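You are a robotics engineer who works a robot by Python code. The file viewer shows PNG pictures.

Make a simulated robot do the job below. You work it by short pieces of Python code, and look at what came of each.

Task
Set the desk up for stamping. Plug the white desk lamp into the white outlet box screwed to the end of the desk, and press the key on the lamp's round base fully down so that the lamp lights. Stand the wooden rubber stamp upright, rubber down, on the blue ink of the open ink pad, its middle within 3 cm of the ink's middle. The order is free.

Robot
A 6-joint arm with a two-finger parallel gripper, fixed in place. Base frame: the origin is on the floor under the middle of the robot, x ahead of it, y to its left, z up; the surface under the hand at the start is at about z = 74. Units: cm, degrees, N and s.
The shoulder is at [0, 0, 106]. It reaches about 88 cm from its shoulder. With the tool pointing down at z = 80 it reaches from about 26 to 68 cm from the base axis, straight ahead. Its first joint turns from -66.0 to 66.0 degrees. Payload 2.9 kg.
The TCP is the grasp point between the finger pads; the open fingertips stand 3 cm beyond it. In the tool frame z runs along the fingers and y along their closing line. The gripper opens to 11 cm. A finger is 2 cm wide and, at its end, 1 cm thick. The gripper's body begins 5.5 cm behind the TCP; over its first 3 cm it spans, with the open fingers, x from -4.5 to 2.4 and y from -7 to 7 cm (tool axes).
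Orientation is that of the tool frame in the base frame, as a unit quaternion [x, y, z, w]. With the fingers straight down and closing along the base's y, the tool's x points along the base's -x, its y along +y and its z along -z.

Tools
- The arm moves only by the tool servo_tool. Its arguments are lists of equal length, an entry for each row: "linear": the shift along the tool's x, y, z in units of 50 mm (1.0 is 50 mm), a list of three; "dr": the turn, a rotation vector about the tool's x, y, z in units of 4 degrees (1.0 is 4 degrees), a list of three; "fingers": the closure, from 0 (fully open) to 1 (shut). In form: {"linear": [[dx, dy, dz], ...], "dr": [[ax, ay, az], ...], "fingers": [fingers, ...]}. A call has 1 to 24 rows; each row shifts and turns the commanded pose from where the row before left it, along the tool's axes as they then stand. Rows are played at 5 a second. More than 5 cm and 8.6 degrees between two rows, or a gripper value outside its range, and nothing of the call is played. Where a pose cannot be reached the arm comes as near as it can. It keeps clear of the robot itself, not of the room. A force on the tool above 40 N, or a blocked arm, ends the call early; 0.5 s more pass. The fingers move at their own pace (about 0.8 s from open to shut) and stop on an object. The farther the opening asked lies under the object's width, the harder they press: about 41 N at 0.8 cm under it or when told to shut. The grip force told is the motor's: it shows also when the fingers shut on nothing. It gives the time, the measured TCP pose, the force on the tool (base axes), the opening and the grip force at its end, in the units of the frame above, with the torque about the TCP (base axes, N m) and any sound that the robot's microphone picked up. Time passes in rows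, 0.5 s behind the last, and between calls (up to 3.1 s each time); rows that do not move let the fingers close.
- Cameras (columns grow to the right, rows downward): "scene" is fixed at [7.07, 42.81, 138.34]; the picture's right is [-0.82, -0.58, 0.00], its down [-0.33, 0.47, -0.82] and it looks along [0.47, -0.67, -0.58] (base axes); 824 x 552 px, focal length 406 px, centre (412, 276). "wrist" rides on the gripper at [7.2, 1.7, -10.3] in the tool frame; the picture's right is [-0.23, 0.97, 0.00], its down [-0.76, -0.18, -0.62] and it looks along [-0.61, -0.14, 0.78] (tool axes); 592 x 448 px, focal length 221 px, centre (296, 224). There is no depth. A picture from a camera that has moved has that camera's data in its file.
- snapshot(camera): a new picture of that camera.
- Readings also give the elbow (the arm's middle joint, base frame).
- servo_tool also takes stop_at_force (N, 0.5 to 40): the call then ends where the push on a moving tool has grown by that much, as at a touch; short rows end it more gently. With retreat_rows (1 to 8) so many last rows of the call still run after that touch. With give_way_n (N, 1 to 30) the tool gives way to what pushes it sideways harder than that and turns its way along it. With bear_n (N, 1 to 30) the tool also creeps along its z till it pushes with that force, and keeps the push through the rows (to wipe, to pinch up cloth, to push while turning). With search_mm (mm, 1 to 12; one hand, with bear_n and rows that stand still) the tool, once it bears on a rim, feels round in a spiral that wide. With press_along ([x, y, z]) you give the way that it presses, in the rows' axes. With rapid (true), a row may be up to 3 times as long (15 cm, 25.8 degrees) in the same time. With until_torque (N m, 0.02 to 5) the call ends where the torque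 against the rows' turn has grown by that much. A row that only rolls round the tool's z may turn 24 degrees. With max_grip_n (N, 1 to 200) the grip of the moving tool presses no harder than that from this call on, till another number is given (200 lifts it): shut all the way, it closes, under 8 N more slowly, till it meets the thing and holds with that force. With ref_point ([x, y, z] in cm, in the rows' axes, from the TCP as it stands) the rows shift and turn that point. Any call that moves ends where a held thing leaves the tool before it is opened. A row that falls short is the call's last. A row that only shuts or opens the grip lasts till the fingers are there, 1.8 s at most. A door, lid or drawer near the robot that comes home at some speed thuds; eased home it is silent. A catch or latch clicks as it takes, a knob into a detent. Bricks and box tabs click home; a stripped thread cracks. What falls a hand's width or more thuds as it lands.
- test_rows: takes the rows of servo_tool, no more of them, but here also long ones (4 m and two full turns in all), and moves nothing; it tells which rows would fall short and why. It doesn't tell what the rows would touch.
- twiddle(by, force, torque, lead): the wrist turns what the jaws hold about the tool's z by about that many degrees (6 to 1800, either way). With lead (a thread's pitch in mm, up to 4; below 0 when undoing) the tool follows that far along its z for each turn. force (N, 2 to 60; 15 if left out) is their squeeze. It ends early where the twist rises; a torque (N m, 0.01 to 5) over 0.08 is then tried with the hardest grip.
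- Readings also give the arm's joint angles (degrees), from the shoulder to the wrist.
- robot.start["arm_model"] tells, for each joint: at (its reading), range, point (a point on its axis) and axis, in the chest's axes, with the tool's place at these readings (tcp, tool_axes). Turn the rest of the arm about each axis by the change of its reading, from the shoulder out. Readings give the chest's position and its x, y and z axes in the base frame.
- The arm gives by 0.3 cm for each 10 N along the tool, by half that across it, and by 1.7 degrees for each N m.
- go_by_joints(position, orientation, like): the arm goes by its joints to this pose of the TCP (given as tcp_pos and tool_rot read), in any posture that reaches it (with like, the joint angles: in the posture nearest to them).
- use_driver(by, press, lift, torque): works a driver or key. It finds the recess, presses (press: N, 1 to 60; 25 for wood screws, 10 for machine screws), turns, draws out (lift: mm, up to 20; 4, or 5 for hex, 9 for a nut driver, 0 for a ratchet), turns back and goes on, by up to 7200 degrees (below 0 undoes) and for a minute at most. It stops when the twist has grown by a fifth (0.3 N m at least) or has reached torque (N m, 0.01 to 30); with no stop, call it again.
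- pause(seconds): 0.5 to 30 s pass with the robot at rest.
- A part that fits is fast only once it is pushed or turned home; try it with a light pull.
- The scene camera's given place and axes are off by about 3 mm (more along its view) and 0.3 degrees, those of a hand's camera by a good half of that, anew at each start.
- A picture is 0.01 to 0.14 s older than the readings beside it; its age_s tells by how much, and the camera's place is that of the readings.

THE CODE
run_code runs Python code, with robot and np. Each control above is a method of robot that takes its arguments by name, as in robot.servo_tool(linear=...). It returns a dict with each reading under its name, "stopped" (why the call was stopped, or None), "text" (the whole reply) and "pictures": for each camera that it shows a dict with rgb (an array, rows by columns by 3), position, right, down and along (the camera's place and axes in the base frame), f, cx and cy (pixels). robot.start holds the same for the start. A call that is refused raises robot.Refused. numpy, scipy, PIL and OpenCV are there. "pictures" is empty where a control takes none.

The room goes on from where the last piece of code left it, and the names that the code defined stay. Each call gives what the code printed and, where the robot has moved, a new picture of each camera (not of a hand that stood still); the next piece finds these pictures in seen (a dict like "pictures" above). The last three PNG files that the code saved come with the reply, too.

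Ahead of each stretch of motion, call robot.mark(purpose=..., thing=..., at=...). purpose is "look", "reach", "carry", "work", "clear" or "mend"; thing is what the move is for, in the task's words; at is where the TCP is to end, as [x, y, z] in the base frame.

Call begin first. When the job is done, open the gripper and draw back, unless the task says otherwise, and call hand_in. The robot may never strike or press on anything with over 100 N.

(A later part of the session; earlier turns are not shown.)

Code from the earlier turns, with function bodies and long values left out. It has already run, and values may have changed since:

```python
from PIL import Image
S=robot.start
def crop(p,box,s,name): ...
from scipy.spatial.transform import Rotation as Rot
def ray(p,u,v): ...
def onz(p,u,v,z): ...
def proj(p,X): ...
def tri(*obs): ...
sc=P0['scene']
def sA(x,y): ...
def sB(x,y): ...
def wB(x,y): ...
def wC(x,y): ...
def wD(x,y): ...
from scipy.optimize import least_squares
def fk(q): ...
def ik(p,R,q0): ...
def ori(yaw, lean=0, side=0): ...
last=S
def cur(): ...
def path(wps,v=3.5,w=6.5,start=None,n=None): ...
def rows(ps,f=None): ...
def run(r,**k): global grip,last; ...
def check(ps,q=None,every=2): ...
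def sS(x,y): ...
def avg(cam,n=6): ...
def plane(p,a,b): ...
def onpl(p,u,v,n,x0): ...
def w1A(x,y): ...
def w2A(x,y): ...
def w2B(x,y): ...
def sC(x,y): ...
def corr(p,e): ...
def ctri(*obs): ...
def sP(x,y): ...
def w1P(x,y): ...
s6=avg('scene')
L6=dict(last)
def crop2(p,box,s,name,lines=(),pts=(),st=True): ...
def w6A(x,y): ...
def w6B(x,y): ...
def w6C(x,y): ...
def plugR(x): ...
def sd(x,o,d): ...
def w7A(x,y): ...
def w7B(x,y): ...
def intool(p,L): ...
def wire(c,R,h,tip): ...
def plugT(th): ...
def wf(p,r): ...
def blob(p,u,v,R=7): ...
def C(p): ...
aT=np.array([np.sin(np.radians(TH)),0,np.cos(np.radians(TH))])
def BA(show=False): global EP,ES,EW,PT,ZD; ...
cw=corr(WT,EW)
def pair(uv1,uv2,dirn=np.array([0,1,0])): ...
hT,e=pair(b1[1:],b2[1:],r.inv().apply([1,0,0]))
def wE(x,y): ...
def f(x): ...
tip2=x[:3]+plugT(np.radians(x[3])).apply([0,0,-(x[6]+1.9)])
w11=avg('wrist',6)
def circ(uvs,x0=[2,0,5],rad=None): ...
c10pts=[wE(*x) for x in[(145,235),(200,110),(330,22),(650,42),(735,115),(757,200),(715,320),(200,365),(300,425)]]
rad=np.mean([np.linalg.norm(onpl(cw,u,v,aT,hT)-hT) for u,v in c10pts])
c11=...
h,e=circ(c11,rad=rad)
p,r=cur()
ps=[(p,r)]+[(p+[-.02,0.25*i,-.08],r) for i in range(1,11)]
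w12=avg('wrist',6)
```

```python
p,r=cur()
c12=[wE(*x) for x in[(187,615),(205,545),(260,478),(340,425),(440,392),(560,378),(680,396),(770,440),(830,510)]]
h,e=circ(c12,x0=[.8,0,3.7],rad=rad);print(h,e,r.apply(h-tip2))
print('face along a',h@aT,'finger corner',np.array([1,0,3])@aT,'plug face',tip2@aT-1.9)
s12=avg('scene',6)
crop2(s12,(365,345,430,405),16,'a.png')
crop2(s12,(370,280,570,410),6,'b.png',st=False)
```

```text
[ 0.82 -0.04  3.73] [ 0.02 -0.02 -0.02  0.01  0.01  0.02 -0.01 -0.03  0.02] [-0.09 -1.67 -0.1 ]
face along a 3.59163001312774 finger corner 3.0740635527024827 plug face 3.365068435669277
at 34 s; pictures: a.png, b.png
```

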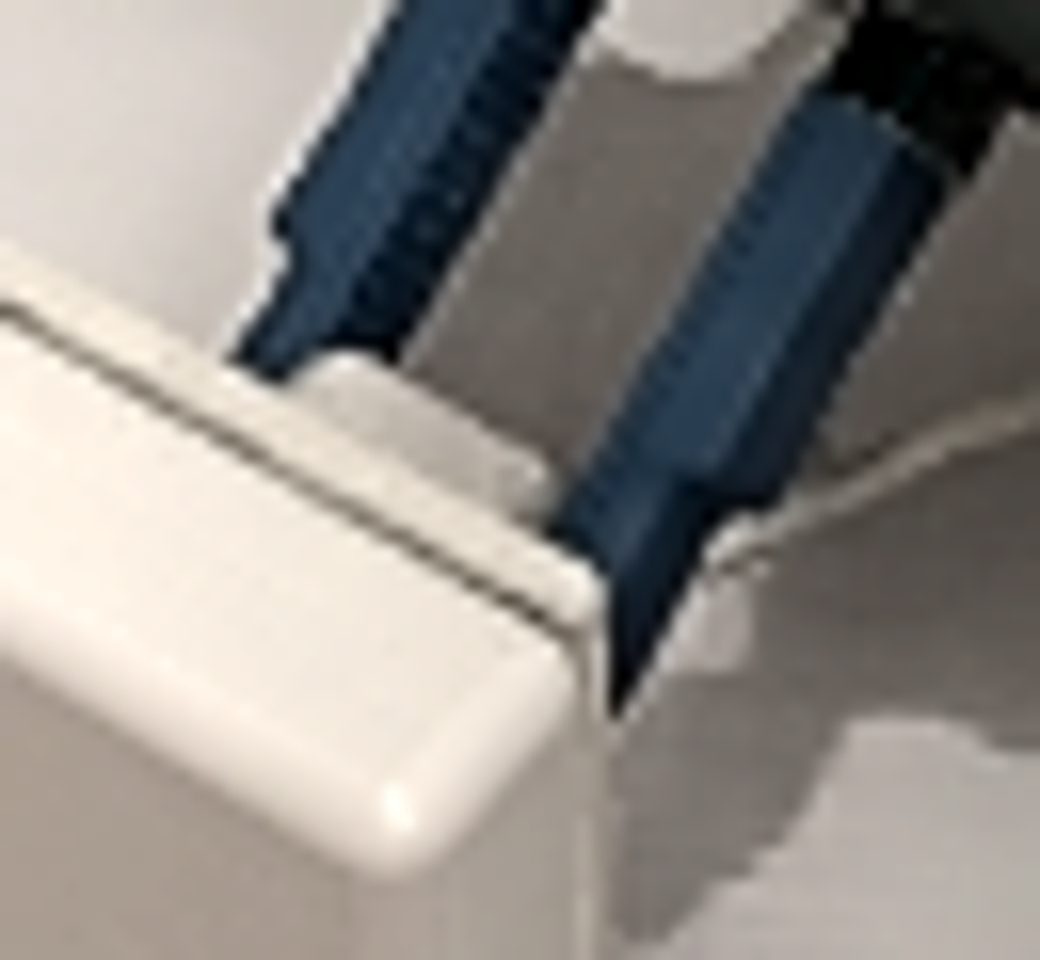

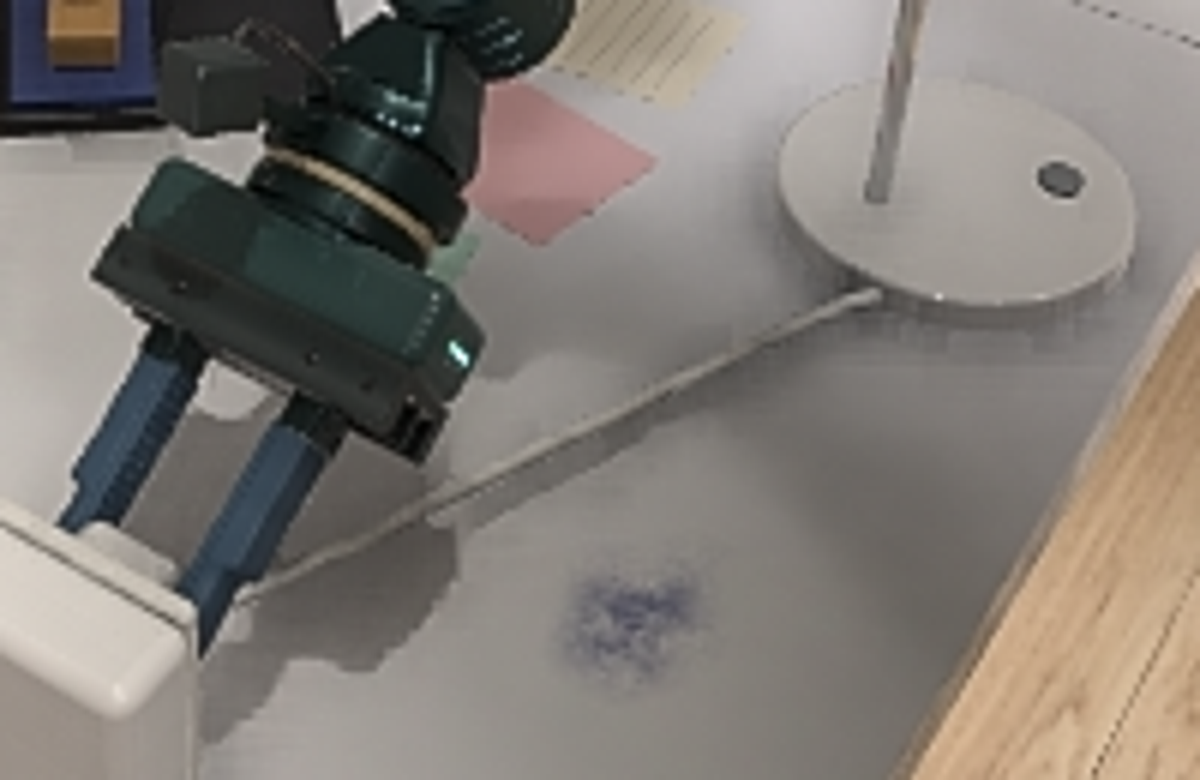

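```python
rr=dict(linear=[[0,0,0]]*5,dr=[[0,0,0]]*5,fingers=[1]*5)
run(rr,bear_n=30,press_along=aT.tolist())
w13=avg('wrist',6)
crop2(w13,(235,105,350,225),9,'a.png')
import cv2
def shift(a,b,box):
    g=lambda p:p['rgb'].astype(np.float32).mean(2)[box[1]:box[3],box[0]:box[2]]
    M=np.eye(2,3,dtype=np.float32);return cv2.findTransformECC(g(a),g(b),M,cv2.MOTION_TRANSLATION)[1][:,2]
print('outlet',shift(w12,w13,(300,40,370,120)),'plug',shift(w12,w13,(262,165,322,205)))
```

```text
time: 35.0
tcp_pos: [39.03, 3.67, 81.28]
tool_rot: [0.627, 0.616, 0.339, -0.335]
force: [-2.8, -28.0, 2.7]
mean force: [-1.68, -18.14, 3.11]
ft_torque: [-0.34, 0.12, -0.01]
width: 3.5
grip_force: 41.1
joint angles: [25.9, 62.8, 0.0, 109.8, -56.9, 25.0, 82.5]
elbow: [30.55, -14.83, 120.06]
joints allow a turn about the tool's z of: [90.0, -250.0]
chest position: [-0.01, 0.01, 106.02]
chest axes: [[1.0, 0.0, 0.0001], [0.0, 1.0, 0.0005], [-0.0001, -0.0005, 1.0]]
outlet [0.77 1.8 ] plug [0.11 0.33]
at 35 s; pictures: scene, wrist, a.png
```

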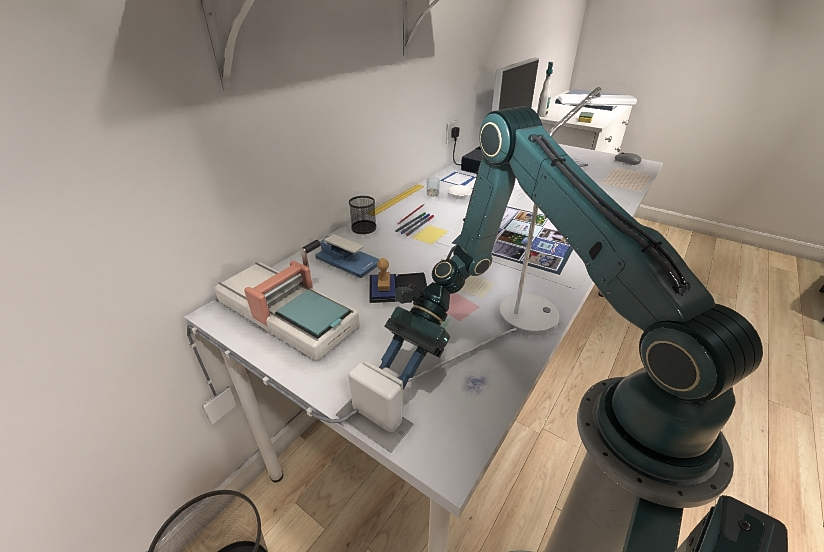

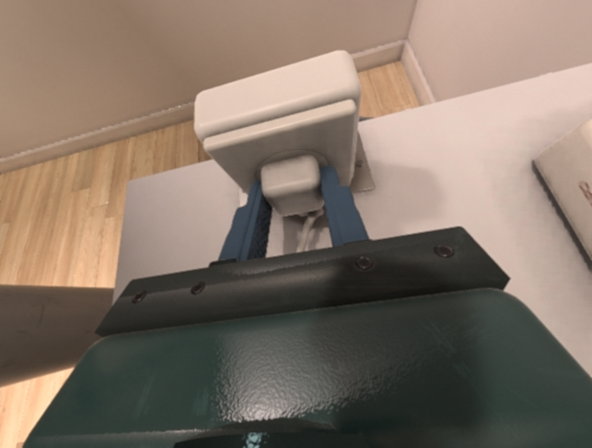

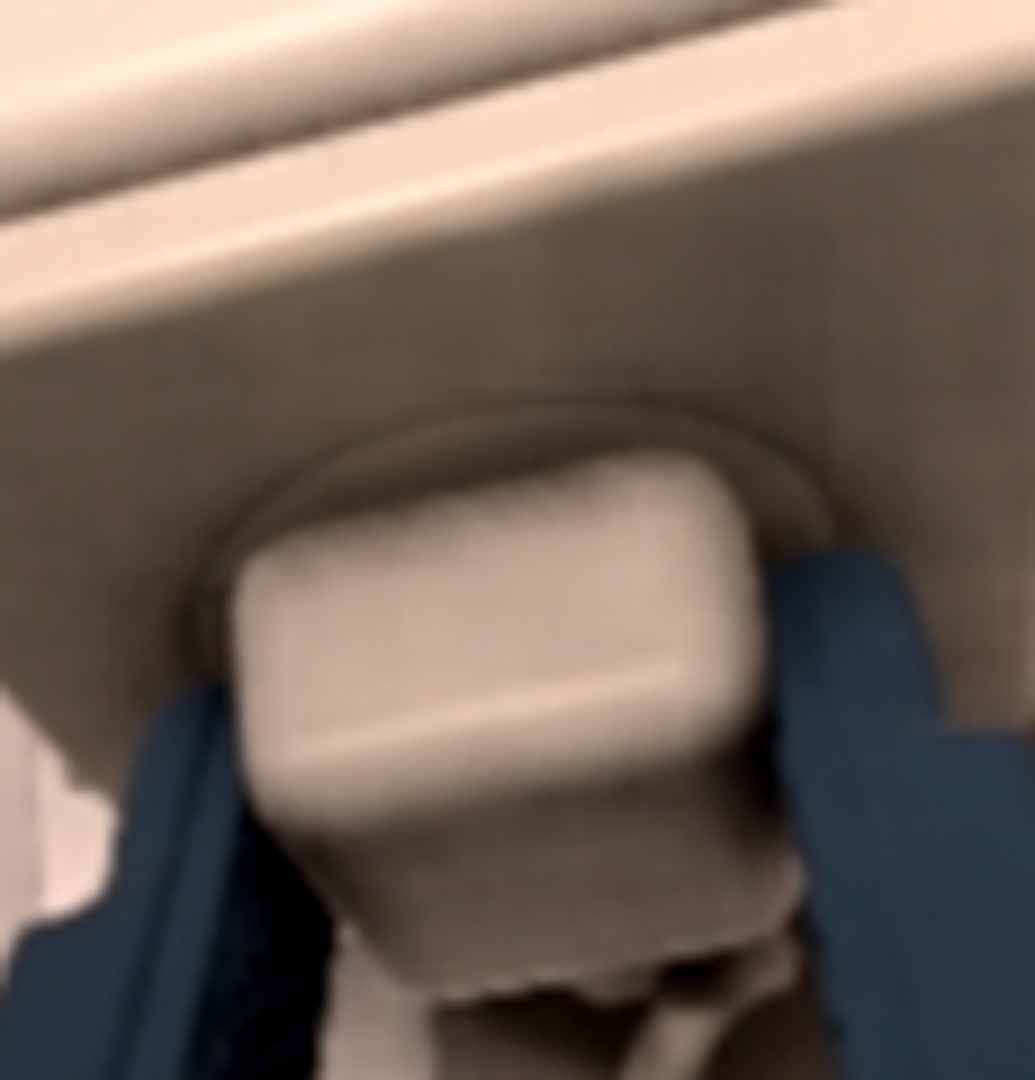

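```python
s13=avg('scene',6)
d=(s13['rgb'].astype(float)-s12['rgb'])*4+128
Image.fromarray(np.clip(d,0,255).astype(np.uint8)).save('a.png')
Image.fromarray(np.vstack([s12['rgb'][60:420,330:700],s13['rgb'][60:420,330:700]])).resize((740,1440),Image.BICUBIC).save('b.png')
```

```text
at 35 s; pictures: a.png, b.png
```

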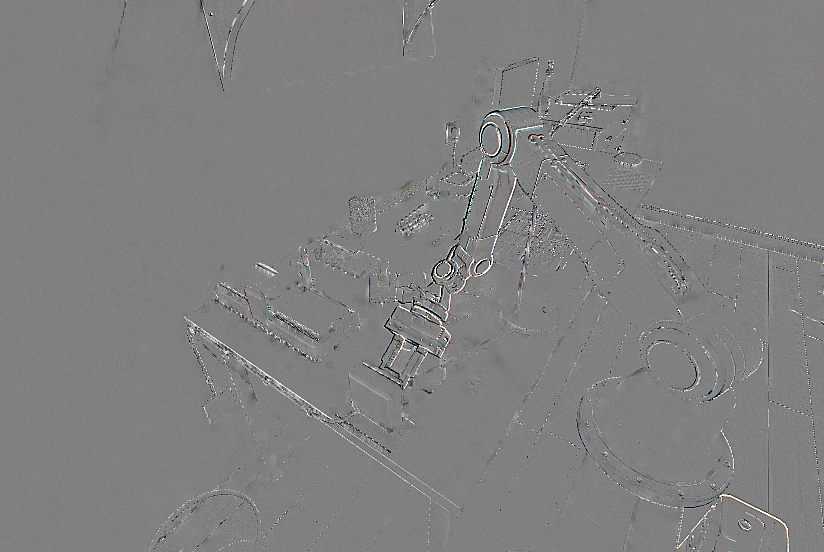

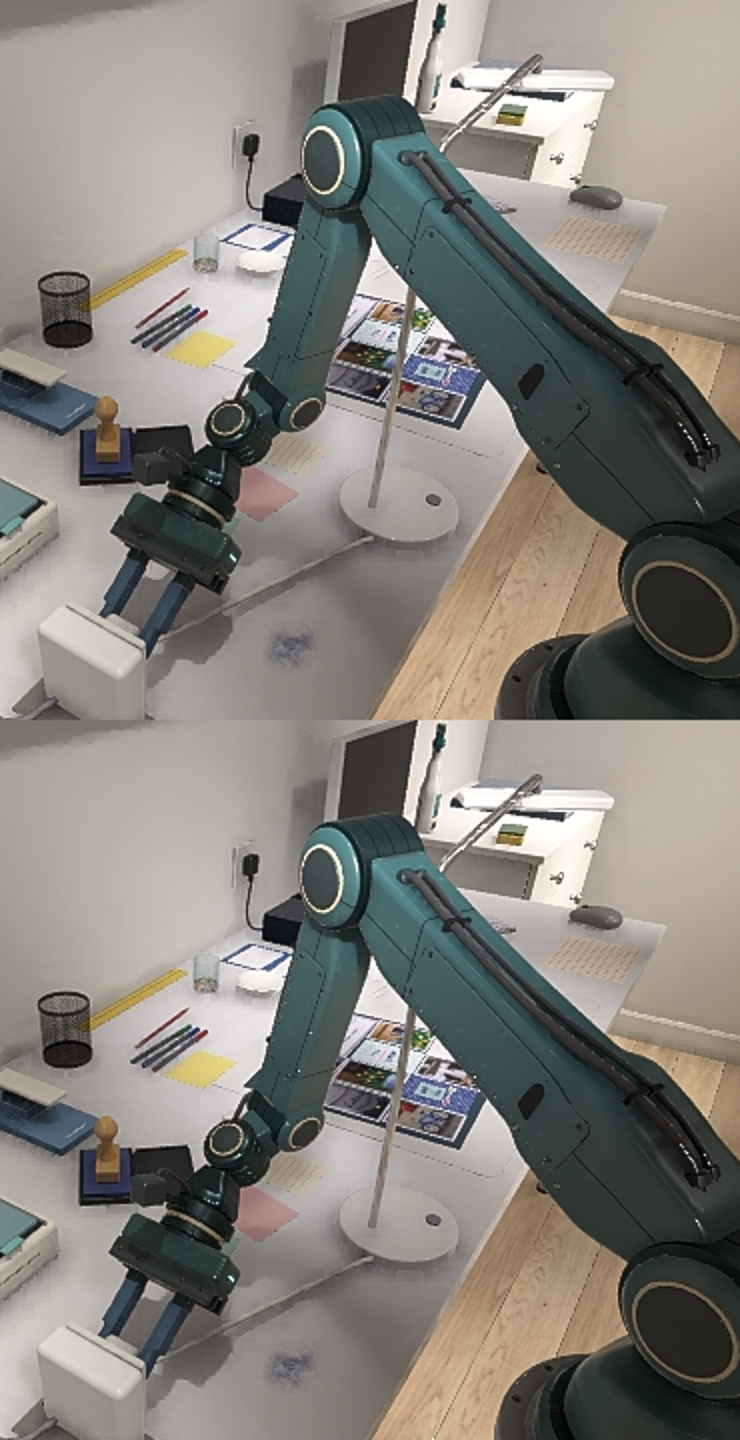

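```python
p,r=cur()
ps=[(p+[0,-y,0],r) for y in(0,.3,.6,.85,.85,.85,.85)]
run(rows(ps))
w14=avg('wrist',4)
print('outlet',shift(w12,w14,(300,40,370,120)),'plug',shift(w12,w14,(262,165,322,205)))
KEY=np.array([23.9,-35.0,76.1])
def tilt(az,deg): return Rot.from_rotvec(np.radians(deg)*np.array([-np.sin(np.radians(az)),np.cos(np.radians(az)),0]))
GK=tilt(148,22)*ori(-75);print(GK.apply([0,0,-1]))
corner=np.array([.85,-.75,3]);print([GK.apply([a,b,3]) for a in(-1,1) for b in(-1,1)])
TK=KEY-GK.apply(corner)
back=p-r.apply([0,0,6])
ps=path([((32,-12,88),ori(-85,-22)),((22,-25,87),tilt(140,14)*ori(-77)),((22.3,-32,84.5),GK),(TK+[0,0,3],GK)],start=(back,r))
q=check(ps,every=1);q=check([(TK,GK)],q)
```

```text
time: 36.3
tcp_pos: [39.05, 3.66, 81.24]
tool_rot: [0.625, 0.614, 0.341, -0.34]
force: [0.1, -10.9, 1.8]
mean force: [-0.76, -10.38, 2.26]
ft_torque: [-0.3, 0.04, -0.19]
width: 3.5
grip_force: 41.4
joint angles: [26.1, 63.2, 0.0, 109.3, -57.5, 25.4, 82.8]
elbow: [30.82, -15.17, 119.89]
joints allow a turn about the tool's z of: [90.0, -250.0]
chest position: [-0.0, 0.04, 106.02]
chest axes: [[1.0, 0.0, 0.0], [0.0, 1.0, 0.0002], [0.0, -0.0002, 1.0]]
outlet [0.46 1.45] plug [0.01 0.16]
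[-0.32  0.2   0.93]
[array([ 0.24, -1.82, -2.76]), array([ 2.09, -1.25, -2.25]), array([-0.18,  0.06, -3.31]), array([ 1.66,  0.63, -2.8 ])]
0 [39.  -1.4 84.6] [ 32.  59.   0. 107. -59.  34.  85.] 0.0 arm-pole 12.4 body-pole 17.3
1 [38.6 -1.9 84.9] [ 32.  57.  -0. 108. -57.  34.  84.] 0.0 arm-pole 12.5 body-pole 16.8
2 [37.9 -3.1 85.6] [ 33.  54.  -0. 110. -52.  35.  81.] 0.0 arm-pole 12.6 body-pole 15.6
3 [36.8 -4.9 86.4] [ 33.  49.   0. 113. -46.  36.  78.] 0.0 arm-pole 12.6 body-pole 14.1
4 [35.7 -6.6 87.1] [ 34.  45.  -0. 116. -40.  37.  74.] 0.0 arm-pole 12.4 body-pole 12.7
5 [34.4 -8.5 87.6] [ 34.  41.   0. 118. -33.  37.  69.] 0.0 arm-pole 12.1 body-pole 11.4
6 [ 33.1 -10.4  87.9] [ 34.  38.  -0. 120. -26.  36.  65.] 0.0 arm-pole 11.6 body-pole 10.3
7 [ 31.7 -12.4  88. ] [ 34.  35.   0. 123. -19.  34.  59.] 0.0 arm-pole 11.0 body-pole 9.2
8 [ 29.8 -14.5  88. ] [ 36.  32.   0. 127. -14.  28.  53.] 0.0 arm-pole 10.3 body-pole 8.2
9 [ 27.5 -16.6  87.8] [ 39.  30.  -0. 132. -10.  22.  47.] 0.0 arm-pole 10.2 body-pole 7.3
10 [ 25.3 -18.8  87.7] [ 42.  28.  -0. 136.  -7.  15.  40.] 0.0 arm-pole 11.0 body-pole 6.5
11 [ 23.4 -21.1  87.5] [ 46.  28.   0. 139.  -4.   8.  34.] 0.0 arm-pole 10.5 body-pole 5.6
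12 [ 22.2 -23.5  87.2] [ 49.  28.   0. 141.  -3.   0.  29.] 0.0 arm-pole 9.3 body-pole 4.2
13 [ 22.  -26.2  86.8] [ 53.  30.   0. 140.  -4.  -5.  24.] 0.0 arm-pole 7.9 body-pole 2.1
14 [ 22.1 -29.4  85.7] [ 59.  34.   0. 137.  -8.  -8.  17.] 0.0 arm-pole 6.8 body-pole 1.1
15 [ 22.4 -32.4  84.3] [ 63.  38.  -0. 133. -11. -10.  12.] 0.0 arm-pole 7.0 body-pole 3.5
16 [ 23.3 -34.2  83. ] [ 63.  41.  -0. 129. -11.  -9.  12.] 0.0 arm-pole 7.0 body-pole 1.8
17 [ 23.8 -35.   82.3] [ 63.  43.  -0. 127. -11.  -8.  13.] 0.0 arm-pole 7.1 body-pole 0.9
0 [ 23.8 -35.   79.3] [ 63.  48.   0. 126. -11. -12.  12.] 0.0 arm-pole 7.1 body-pole 0.9
at 36 s; pictures: scene, wrist
```

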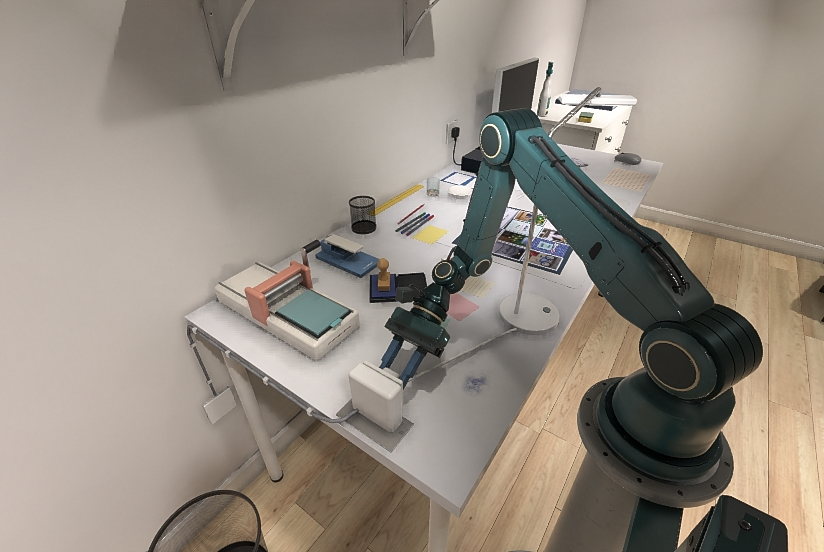

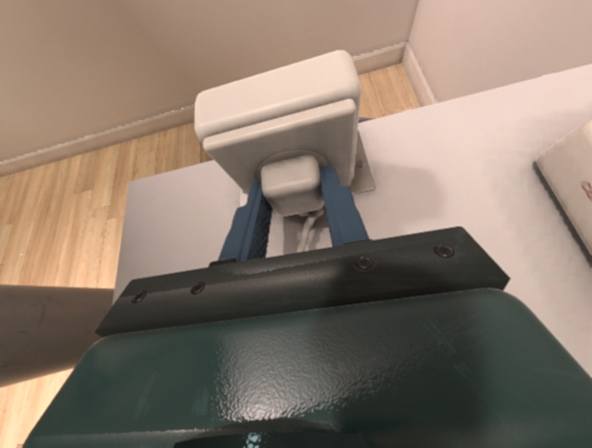

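```python
p,r=cur()
ps=[(p+[0,-y,0.1*y],r) for y in(0,.3,.6,.6,.6,.6)]
run(rows(ps))
w15=avg('wrist',4)
print('outlet',shift(w12,w15,(300,40,370,120)),'plug',shift(w12,w15,(262,165,322,205)))
# gripper outline check on the start picture
p0=np.array(S['tcp_pos']);r0=Rot.from_quat(S['tool_rot'])
def boxw(p,r,lo,hi):
    lo=np.array(lo);hi=np.array(hi);return wire(p+r.apply((lo+hi)/2),r,(hi-lo)/2,0)[:-2]
BX=[((-2.4,-5.8,-11),(2.4,5.8,-5.5)),((-4.5,-3,-11),(-2.4,3,-7))]
crop2(sc,(535,60,670,190),8,'a.png',sum([boxw(p0,r0,*b) for b in BX],[]),st=False)
p0=np.array(L6['tcp_pos']);r0=Rot.from_quat(L6['tool_rot'])
crop2(s6,(340,255,450,365),9,'b.png',sum([boxw(p0,r0,*b) for b in BX],[]),st=False)
```

```text
time: 37.4
tcp_pos: [39.0, 3.62, 81.29]
tool_rot: [0.624, 0.612, 0.345, -0.342]
force: [3.7, 5.6, 2.9]
mean force: [3.08, 5.06, 2.38]
ft_torque: [-0.08, 0.04, -0.28]
width: 3.45
grip_force: 40.9
joint angles: [26.4, 63.7, 0.0, 109.1, -58.1, 25.6, 82.7]
elbow: [30.51, -15.17, 119.87]
joints allow a turn about the tool's z of: [90.0, -250.0]
chest position: [-0.0, 0.07, 106.02]
chest axes: [[1.0, 0.0, 0.0], [0.0, 1.0, -0.0001], [0.0, 0.0001, 1.0]]
outlet [0.26 1.04] plug [0.08 0.1 ]
at 37 s; pictures: scene, wrist, a.png, b.png
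```

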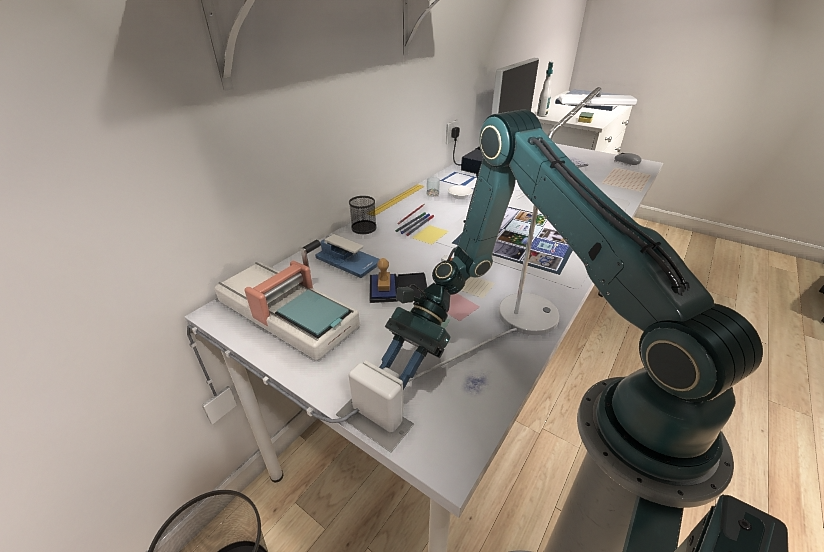

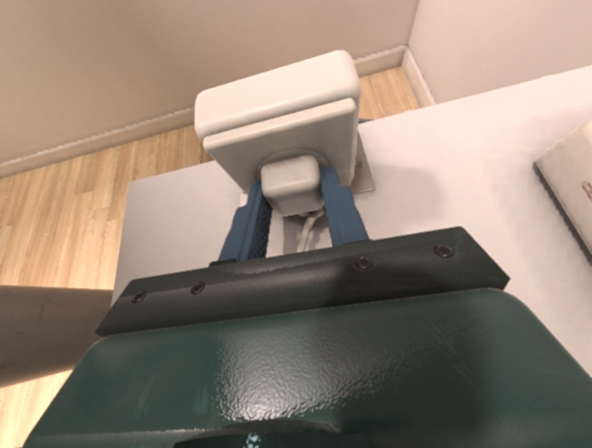

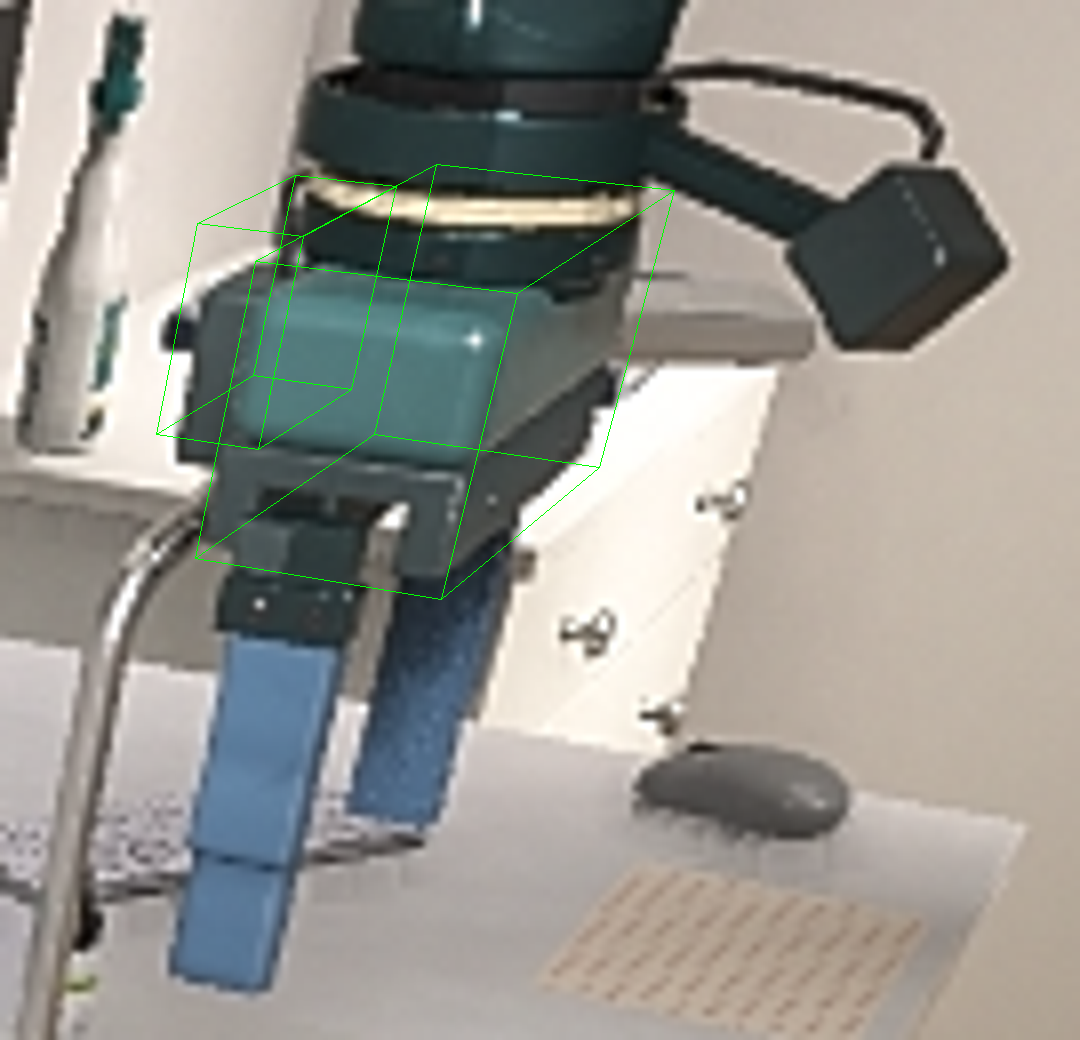

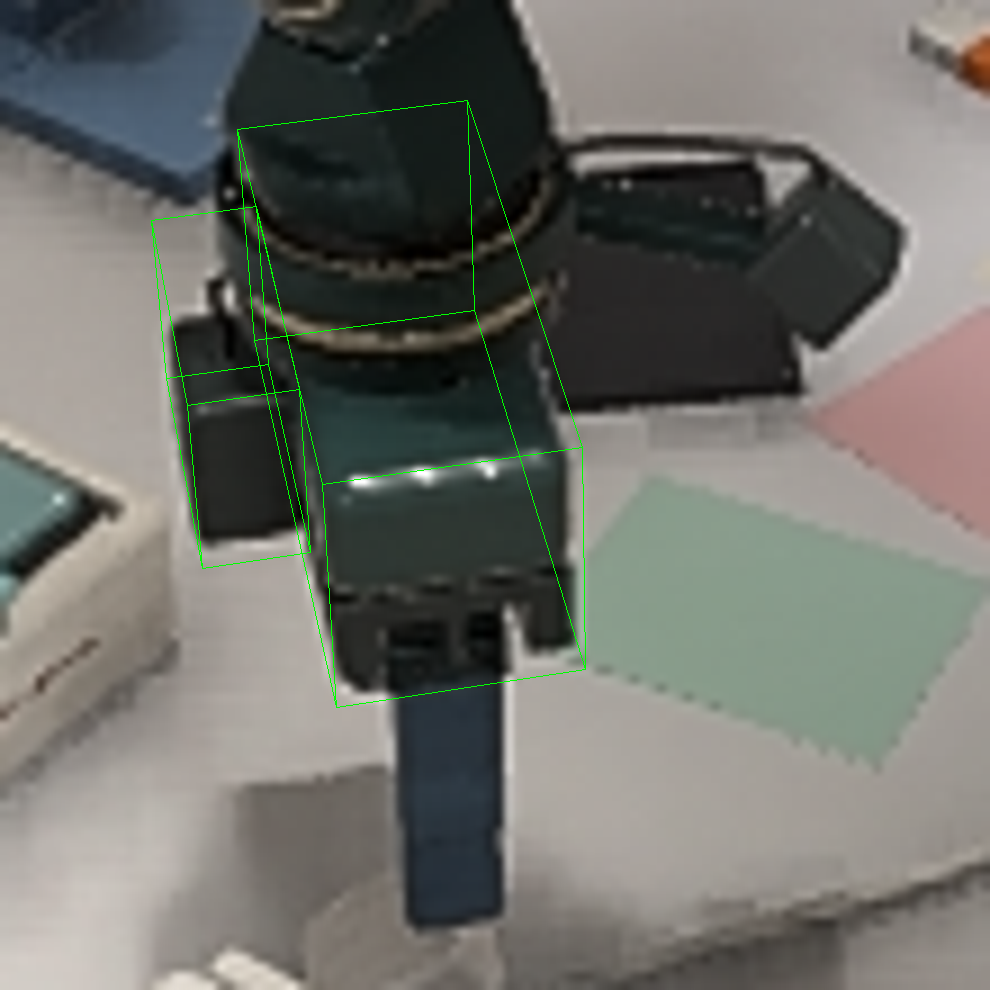

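```python
POLE=np.array([29.4,-30.0])
BP=np.array([[x,y,z] for lo,hi in BX for x in np.linspace(lo[0],hi[0],4) for y in np.linspace(lo[1],hi[1],9) for z in np.linspace(lo[2],hi[2],3)]+[[10,2,-12],[8,4,-11]])
def check(ps,q=None,every=2):
    q=np.array(last['joint angles']) if q is None else q
    for i,(p,r) in enumerate(ps):
        q,e=ik(p,r,q);_,_,J=fk(q)
        ch=np.vstack([np.linspace(J[1],J[3],15),np.linspace(J[3],J[5],15),np.linspace(J[5],p-r.apply([0,0,11]),10)])
        def dist(c): return np.sqrt(((c[:,:2]-POLE)**2).sum(1)+np.maximum(c[:,2]-120,0)**2).min()
        if i%every==0 or i==len(ps)-1: print(i,p.round(1),q.round(0),round(e,2),'arm-pole %.1f body-pole %.1f'%(dist(ch),dist(p+r.apply(BP))))
    return q
p,r=cur();back=p-r.apply([0,0,5])
GK=tilt(135,26)*ori(-90)
TK=KEY-GK.apply(corner);print(TK)
WK=[((31,-11.5,87),ori(-90,-20)),((22.5,-22,86),tilt(135,12)*ori(-90)),((21.6,-29.5,84.5),tilt(135,23)*ori(-90)),(TK+[-.5,.5,2.5],GK)]
ps=path(WK,start=(back,r))
q=check(ps,every=1);q=check([(TK,GK)],q)
allp=[(p,r),(back,r)]+ps[1:]
print(robot.test_rows(**rows(allp))['text'])
```

```text
[ 23.64 -34.84  79.29]
0 [38.9 -0.6 83.9] [ 32.  61.  -0. 107. -60.  33.  85.] 0.0 arm-pole 12.5 body-pole 18.8
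1 [38.6 -1.2 84.2] [ 32.  59.  -0. 109. -58.  33.  83.] 0.0 arm-pole 12.6 body-pole 18.3
2 [37.8 -2.3 84.8] [ 32.  55.   0. 111. -53.  33.  81.] 0.0 arm-pole 12.7 body-pole 17.1
3 [36.6 -4.  85.6] [ 33.  50.  -0. 115. -46.  33.  78.] 0.0 arm-pole 12.8 body-pole 15.6
4 [35.4 -5.7 86.1] [ 33.  46.   0. 118. -39.  33.  75.] 0.0 arm-pole 12.7 body-pole 14.2
5 [34.1 -7.5 86.6] [ 33.  42.  -0. 121. -33.  32.  71.] 0.0 arm-pole 12.4 body-pole 12.9
6 [32.7 -9.3 86.9] [ 34.  38.   0. 123. -26.  31.  68.] 0.0 arm-pole 12.0 body-pole 11.7
7 [ 31.2 -11.2  87. ] [ 34.  36.   0. 126. -20.  29.  64.] 0.0 arm-pole 11.7 body-pole 10.7
8 [ 29.5 -13.2  87. ] [ 35.  33.   0. 130. -14.  24.  60.] 0.0 arm-pole 11.6 body-pole 9.7
9 [ 27.4 -15.1  86.8] [ 37.  31.  -0. 134. -10.  17.  56.] 0.0 arm-pole 12.1 body-pole 8.7
10 [ 25.3 -17.2  86.6] [ 39.  29.  -0. 139.  -6.  10.  52.] 0.0 arm-pole 13.0 body-pole 7.9
11 [ 23.6 -19.5  86.3] [ 42.  29.   0. 142.  -3.   2.  48.] 0.0 arm-pole 13.1 body-pole 7.3
12 [ 22.5 -22.   86. ] [ 44.  30.  -0. 143.   0.  -5.  46.] 0.0 arm-pole 12.9 body-pole 6.8
13 [ 22.  -25.   85.5] [ 50.  32.  -0. 143.  -1. -11.  40.] 0.0 arm-pole 12.0 body-pole 4.8
14 [ 21.6 -28.4  84.8] [ 56.  35.  -0. 141.  -4. -17.  34.] 0.0 arm-pole 11.5 body-pole 3.8
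15 [ 21.9 -31.4  83.7] [ 59.  38.   0. 137.  -6. -19.  30.] 0.0 arm-pole 10.9 body-pole 3.6
16 [ 22.7 -33.4  82.5] [ 60.  42.   0. 134.  -7. -20.  29.] 0.0 arm-pole 10.1 body-pole 2.9
17 [ 23.1 -34.3  81.8] [ 60.  43.  -0. 132.  -7. -20.  29.] 0.0 arm-pole 9.7 body-pole 2.3
0 [ 23.6 -34.8  79.3] [ 60.  48.  -0. 129.  -7. -22.  29.] 0.0 arm-pole 9.3 body-pole 1.9
every row is in reach
at 37 s; pictures: scene, wrist
```

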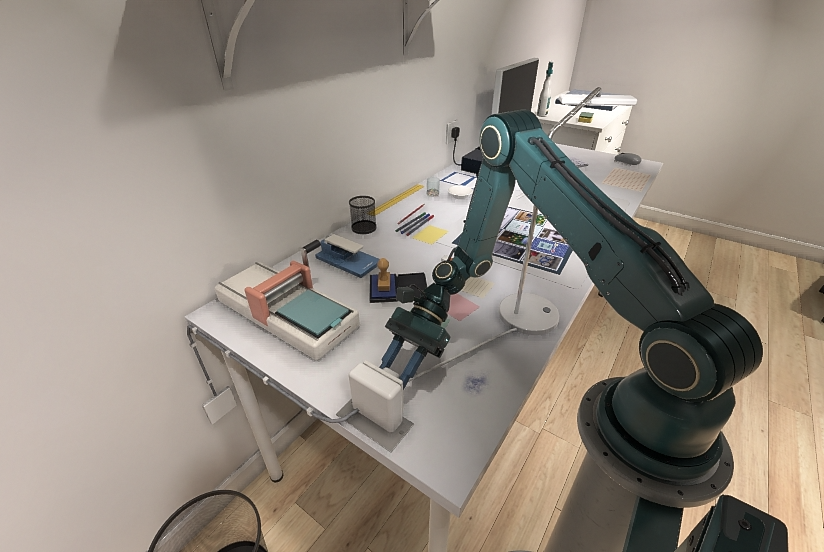

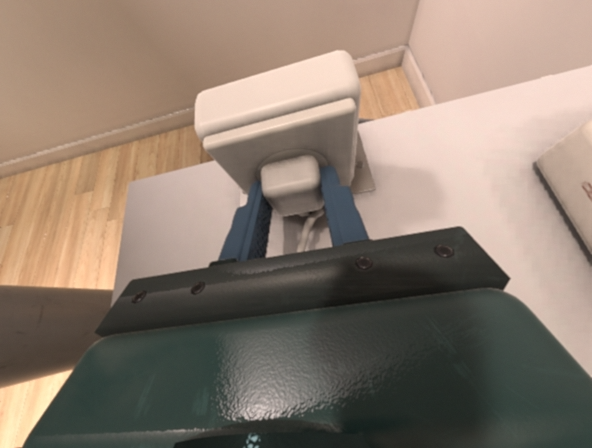

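```python
for az,ln in((135,24),(142,24),(140,28)):
  for yaw in(-90,-75,-60,-45,-30,-15,0,15):
    Gk=tilt(az,ln)*ori(yaw)
    cs=np.array([[a,b,3] for a in(-.9,.9) for b in(-.8,.8)]);zs=Gk.apply(cs)[:,2];c_=cs[zs.argmin()]
    T_=KEY-Gk.apply(c_);q,e=ik(T_,Gk,np.array([60,48,0,129,-7,-22,-60-yaw]))
    print(az,ln,yaw,c_,np.sort(zs-zs.min())[1].round(2),q.round(0),np.linalg.norm((T_+Gk.apply(BP))[:,:2]-POLE,axis=1).min().round(1))
```

```text
135 24 -90 [ 0.9 -0.8  3. ] 0.46 [ 60.  48.   0. 128.  -6. -19.  30.] 1.8
135 24 -75 [ 0.9 -0.8  3. ] 0.33 [ 59.  48.   0. 128.  -6. -19.  15.] 1.9
135 24 -60 [ 0.9 -0.8  3. ] 0.17 [ 58.  48.  -0. 129.  -6. -19.   1.] 1.7
135 24 -45 [0.9 0.8 3. ] 0.0 [ 61.  48.  -0. 128.  -7. -19. -17.] 2.6
135 24 -30 [0.9 0.8 3. ] 0.17 [ 60.  48.  -0. 128.  -7. -19. -31.] 2.7
135 24 -15 [0.9 0.8 3. ] 0.33 [ 60.  48.   0. 128.  -6. -19. -46.] 3.0
135 24 0 [0.9 0.8 3. ] 0.46 [ 59.  48.   0. 128.  -6. -19. -60.] 3.1
135 24 15 [0.9 0.8 3. ] 0.37 [ 59.  48.  -0. 128.  -6. -19. -75.] 3.4
142 24 -90 [ 0.9 -0.8  3. ] 0.45 [ 62.  48.   0. 127. -10. -17.  27.] 2.2
142 24 -75 [ 0.9 -0.8  3. ] 0.39 [ 61.  48.   0. 128. -10. -17.  12.] 2.3
142 24 -60 [ 0.9 -0.8  3. ] 0.24 [ 61.  48.  -0. 128. -10. -18.  -2.] 2.1
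142 24 -45 [ 0.9 -0.8  3. ] 0.08 [ 61.  48.  -0. 128.  -9. -18. -17.] 1.5
142 24 -30 [0.9 0.8 3. ] 0.09 [ 63.  48.   0. 127. -10. -17. -34.] 3.0
142 24 -15 [0.9 0.8 3. ] 0.25 [ 62.  48.   0. 127. -10. -17. -48.] 3.6
142 24 0 [0.9 0.8 3. ] 0.4 [ 62.  48.   0. 127. -10. -17. -63.] 3.5
142 24 15 [0.9 0.8 3. ] 0.44 [ 61.  48.  -0. 128. -10. -18. -77.] 3.8
140 28 -90 [ 0.9 -0.8  3. ] 0.54 [ 63.  49.   0. 130. -11. -24.  25.] 2.4
140 28 -75 [ 0.9 -0.8  3. ] 0.43 [ 62.  49.  -0. 130. -11. -25.  11.] 2.6
140 28 -60 [ 0.9 -0.8  3. ] 0.26 [ 62.  49.   0. 130. -11. -25.  -4.] 2.3
140 28 -45 [ 0.9 -0.8  3. ] 0.07 [ 61.  49.   0. 131. -11. -25. -19.] 1.9
140 28 -30 [0.9 0.8 3. ] 0.13 [ 64.  49.   0. 130. -12. -24. -36.] 3.4
140 28 -15 [0.9 0.8 3. ] 0.32 [ 63.  49.  -0. 130. -12. -24. -50.] 3.8
140 28 0 [0.9 0.8 3. ] 0.48 [ 62.  49.   0. 130. -11. -24. -65.] 4.0
140 28 15 [0.9 0.8 3. ] 0.48 [ 62.  49.   0. 130. -11. -25. -79.] 4.2
at 37 s; pictures: none, as the robot has not moved
```

```python
GK=tilt(140,26)*ori(0);corner=np.array([.85,.7,3]);TK=KEY-GK.apply(corner)
p,r=cur();back=p-r.apply([0,0,5])
WK=[((31,-10.5,87),ori(-68,-22)),((22.7,-21,86),tilt(135,12)*ori(-22)),((21.6,-29,84.5),tilt(140,23)*ori(-3)),(TK+[-.6,.6,2.5],GK)]
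ps=path(WK,start=(back,r),w=7.2);check(ps,every=1)
robot.mark(purpose='clear',thing="lamp's plug",at=back.round(1).tolist())
ps=[(p,r)]*4+[(p-r.apply([0,0,d]),r) for d in (0.5,2,3.8,5)]
run(rows(ps,[0.45]*7))
w16=avg('wrist',4)
crop2(w16,(220,60,380,260),5,'a.png')
```

```text
0 [38.9 -0.6 83.9] [ 32.  61.  -0. 107. -60.  33.  85.] 0.0 arm-pole 12.5 body-pole 18.8
1 [38.4 -1.2 84.2] [ 32.  59.   0. 108. -58.  34.  83.] 0.0 arm-pole 12.5 body-pole 18.2
2 [37.4 -2.5 84.8] [ 32.  55.  -0. 110. -53.  36.  79.] 0.0 arm-pole 12.6 body-pole 16.8
3 [36.  -4.2 85.5] [ 32.  51.  -0. 112. -46.  38.  73.] 0.0 arm-pole 12.8 body-pole 15.3
4 [34.7 -5.9 86.1] [ 32.  47.  -0. 115. -39.  40.  66.] 0.0 arm-pole 12.9 body-pole 13.9
5 [33.4 -7.5 86.6] [ 32.  43.   0. 117. -32.  40.  60.] 0.0 arm-pole 13.0 body-pole 12.7
6 [32.2 -9.  86.9] [ 31.  40.   0. 120. -24.  39.  53.] 0.0 arm-pole 13.1 body-pole 11.7
7 [ 31.  -10.5  87. ] [ 30.  37.  -0. 122. -17.  37.  46.] 0.0 arm-pole 13.3 body-pole 10.9
8 [ 29.8 -11.8  87. ] [ 30.  35.  -0. 125. -12.  34.  38.] 0.0 arm-pole 12.9 body-pole 10.0
9 [ 28.6 -13.   86.9] [ 31.  33.   0. 128.  -8.  30.  29.] 0.0 arm-pole 12.8 body-pole 9.4
10 [ 27.4 -14.2  86.8] [ 31.  32.  -0. 131.  -5.  26.  22.] 0.0 arm-pole 12.9 body-pole 8.9
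11 [ 26.3 -15.3  86.7] [ 32.  31.  -0. 134.  -2.  20.  14.] 0.0 arm-pole 13.3 body-pole 8.7
12 [ 25.2 -16.4  86.6] [ 34.  30.   0. 137.  -0.  14.   6.] 0.0 arm-pole 13.8 body-pole 8.6
13 [ 24.3 -17.6  86.4] [ 35.  29.  -0. 140.   1.   8.  -1.] 0.0 arm-pole 13.9 body-pole 8.3
14 [ 23.4 -19.   86.2] [ 38.  29.   0. 143.   1.   1. -10.] 0.0 arm-pole 13.8 body-pole 7.9
15 [ 22.8 -20.7  86. ] [ 42.  30.  -0. 144.   1.  -5. -19.] 0.0 arm-pole 13.6 body-pole 7.5
16 [ 22.3 -22.7  85.8] [ 46.  31.   0. 145.  -0. -10. -29.] 0.0 arm-pole 13.0 body-pole 6.8
17 [ 21.9 -25.3  85.3] [ 51.  32.  -0. 144.  -3. -14. -40.] 0.0 arm-pole 12.3 body-pole 6.1
18 [ 21.6 -28.1  84.7] [ 57.  35.  -0. 142.  -6. -18. -53.] 0.0 arm-pole 11.8 body-pole 5.9
19 [ 21.9 -30.9  83.7] [ 60.  38.  -0. 138.  -9. -19. -60.] 0.0 arm-pole 11.1 body-pole 5.5
20 [ 22.6 -33.1  82.4] [ 62.  42.  -0. 134. -10. -19. -62.] 0.0 arm-pole 10.4 body-pole 4.8
21 [ 23.1 -34.2  81.8] [ 62.  43.  -0. 132. -10. -19. -63.] 0.0 arm-pole 10.1 body-pole 4.4
time: 40.1
tcp_pos: [39.01, -0.84, 83.89]
tool_rot: [0.622, 0.616, 0.341, -0.343]
force: [0.0, 0.5, -1.0]
ft_torque: [-0.01, -0.01, -0.01]
width: 6.09
grip_force: 0.1
joint angles: [31.7, 60.6, 0.0, 106.6, -59.8, 33.5, 84.6]
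elbow: [28.45, -17.73, 121.48]
joints allow a turn about the tool's z of: [80.0, -250.0]
chest position: [-0.0, 0.06, 106.02]
chest axes: [[1.0, 0.0, 0.0], [0.0, 1.0, 0.0], [0.0, 0.0, 1.0]]
at 40 s; pictures: scene, wrist, a.png
```

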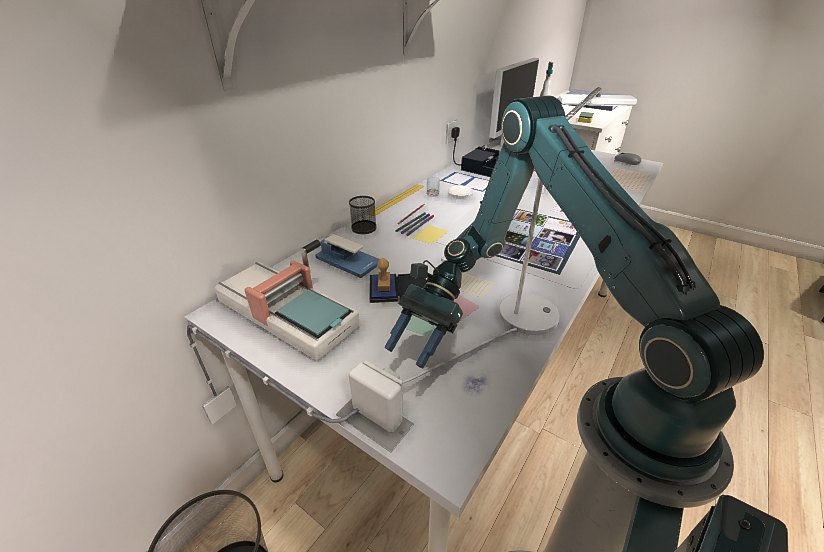

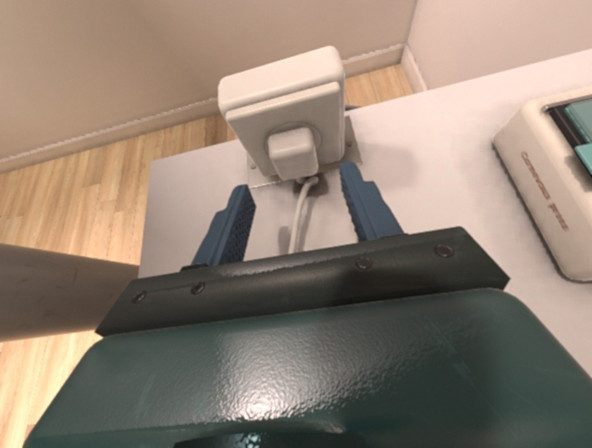

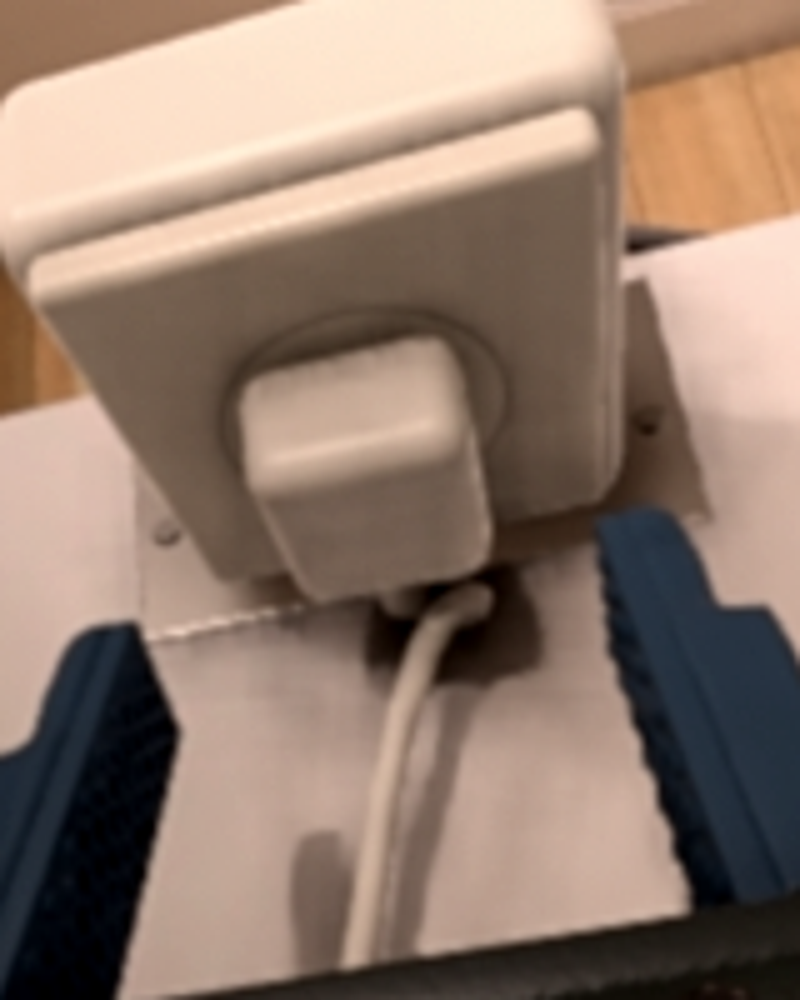

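```python
WK=[((31,-10.5,88),ori(-68,-22)),((23.2,-21.5,87.5),tilt(135,11)*ori(-22)),((21.8,-29.2,85),tilt(140,23)*ori(-3)),(TK+[-.5,.5,2.5],GK)]
ps=path(WK,w=7.2);check(ps,every=3)
n=len(ps)-1
rr=rows(ps,np.clip(np.linspace(.45,1.45,n+1)[1:],0,1).tolist())
t=robot.test_rows(**rr)['text'];print(t)
robot.mark(purpose='reach',thing="key on the lamp's base",at=TK.round(1).tolist())
if t.startswith('every'): run(rr)
w17=avg('wrist',6);s17=avg('scene',6);L17=dict(last)
p,r=cur()
crop2(w17,(220,80,380,240),6,'a.png',[(p+r.apply(corner),p+r.apply(corner)-[0,0,2.5])],[KEY],st=False)
crop2(s17,(480,250,600,350),9,'b.png',st=False)
```

```text
0 [39.  -0.8 83.9] [ 32.  61.  -0. 106. -60.  33.  85.] 0.0 arm-pole 12.5 body-pole 18.7
3 [36.  -4.3 85.9] [ 32.  50.  -0. 112. -46.  39.  73.] 0.0 arm-pole 12.8 body-pole 15.2
6 [32.1 -9.1 87.9] [ 31.  38.  -0. 120. -24.  41.  53.] 0.0 arm-pole 13.1 body-pole 11.6
9 [ 28.7 -13.2  88. ] [ 31.  32.  -0. 128.  -8.  32.  29.] 0.0 arm-pole 12.6 body-pole 9.2
12 [ 25.6 -16.9  87.8] [ 34.  28.  -0. 136.  -1.  18.   5.] 0.0 arm-pole 13.1 body-pole 8.0
15 [ 23.2 -21.4  87.5] [ 42.  27.   0. 142.   1.   0. -20.] 0.0 arm-pole 12.6 body-pole 6.6
18 [ 21.8 -28.5  85.3] [ 57.  34.  -0. 141.  -6. -16. -53.] 0.0 arm-pole 11.5 body-pole 5.6
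21 [ 23.2 -34.3  81.8] [ 62.  43.   0. 131. -10. -19. -63.] 0.0 arm-pole 10.0 body-pole 4.2
every row is in reach
time: 44.7
tcp_pos: [23.15, -34.33, 81.75]
tool_rot: [-0.002, 0.974, -0.144, 0.175]
force: [-0.2, 0.5, -0.4]
ft_torque: [-0.03, -0.01, 0.0]
width: 0.0
grip_force: 31.6
joint angles: [62.3, 43.8, 0.0, 131.5, -10.5, -19.3, -63.9]
elbow: [12.72, -24.23, 130.49]
joints allow a turn about the tool's z of: [230.0, -100.0]
chest position: [-0.0, 0.06, 106.02]
chest axes: [[1.0, 0.0, 0.0], [0.0, 1.0, 0.0], [0.0, 0.0, 1.0]]
at 45 s; pictures: scene, wrist, a.png, b.png
```

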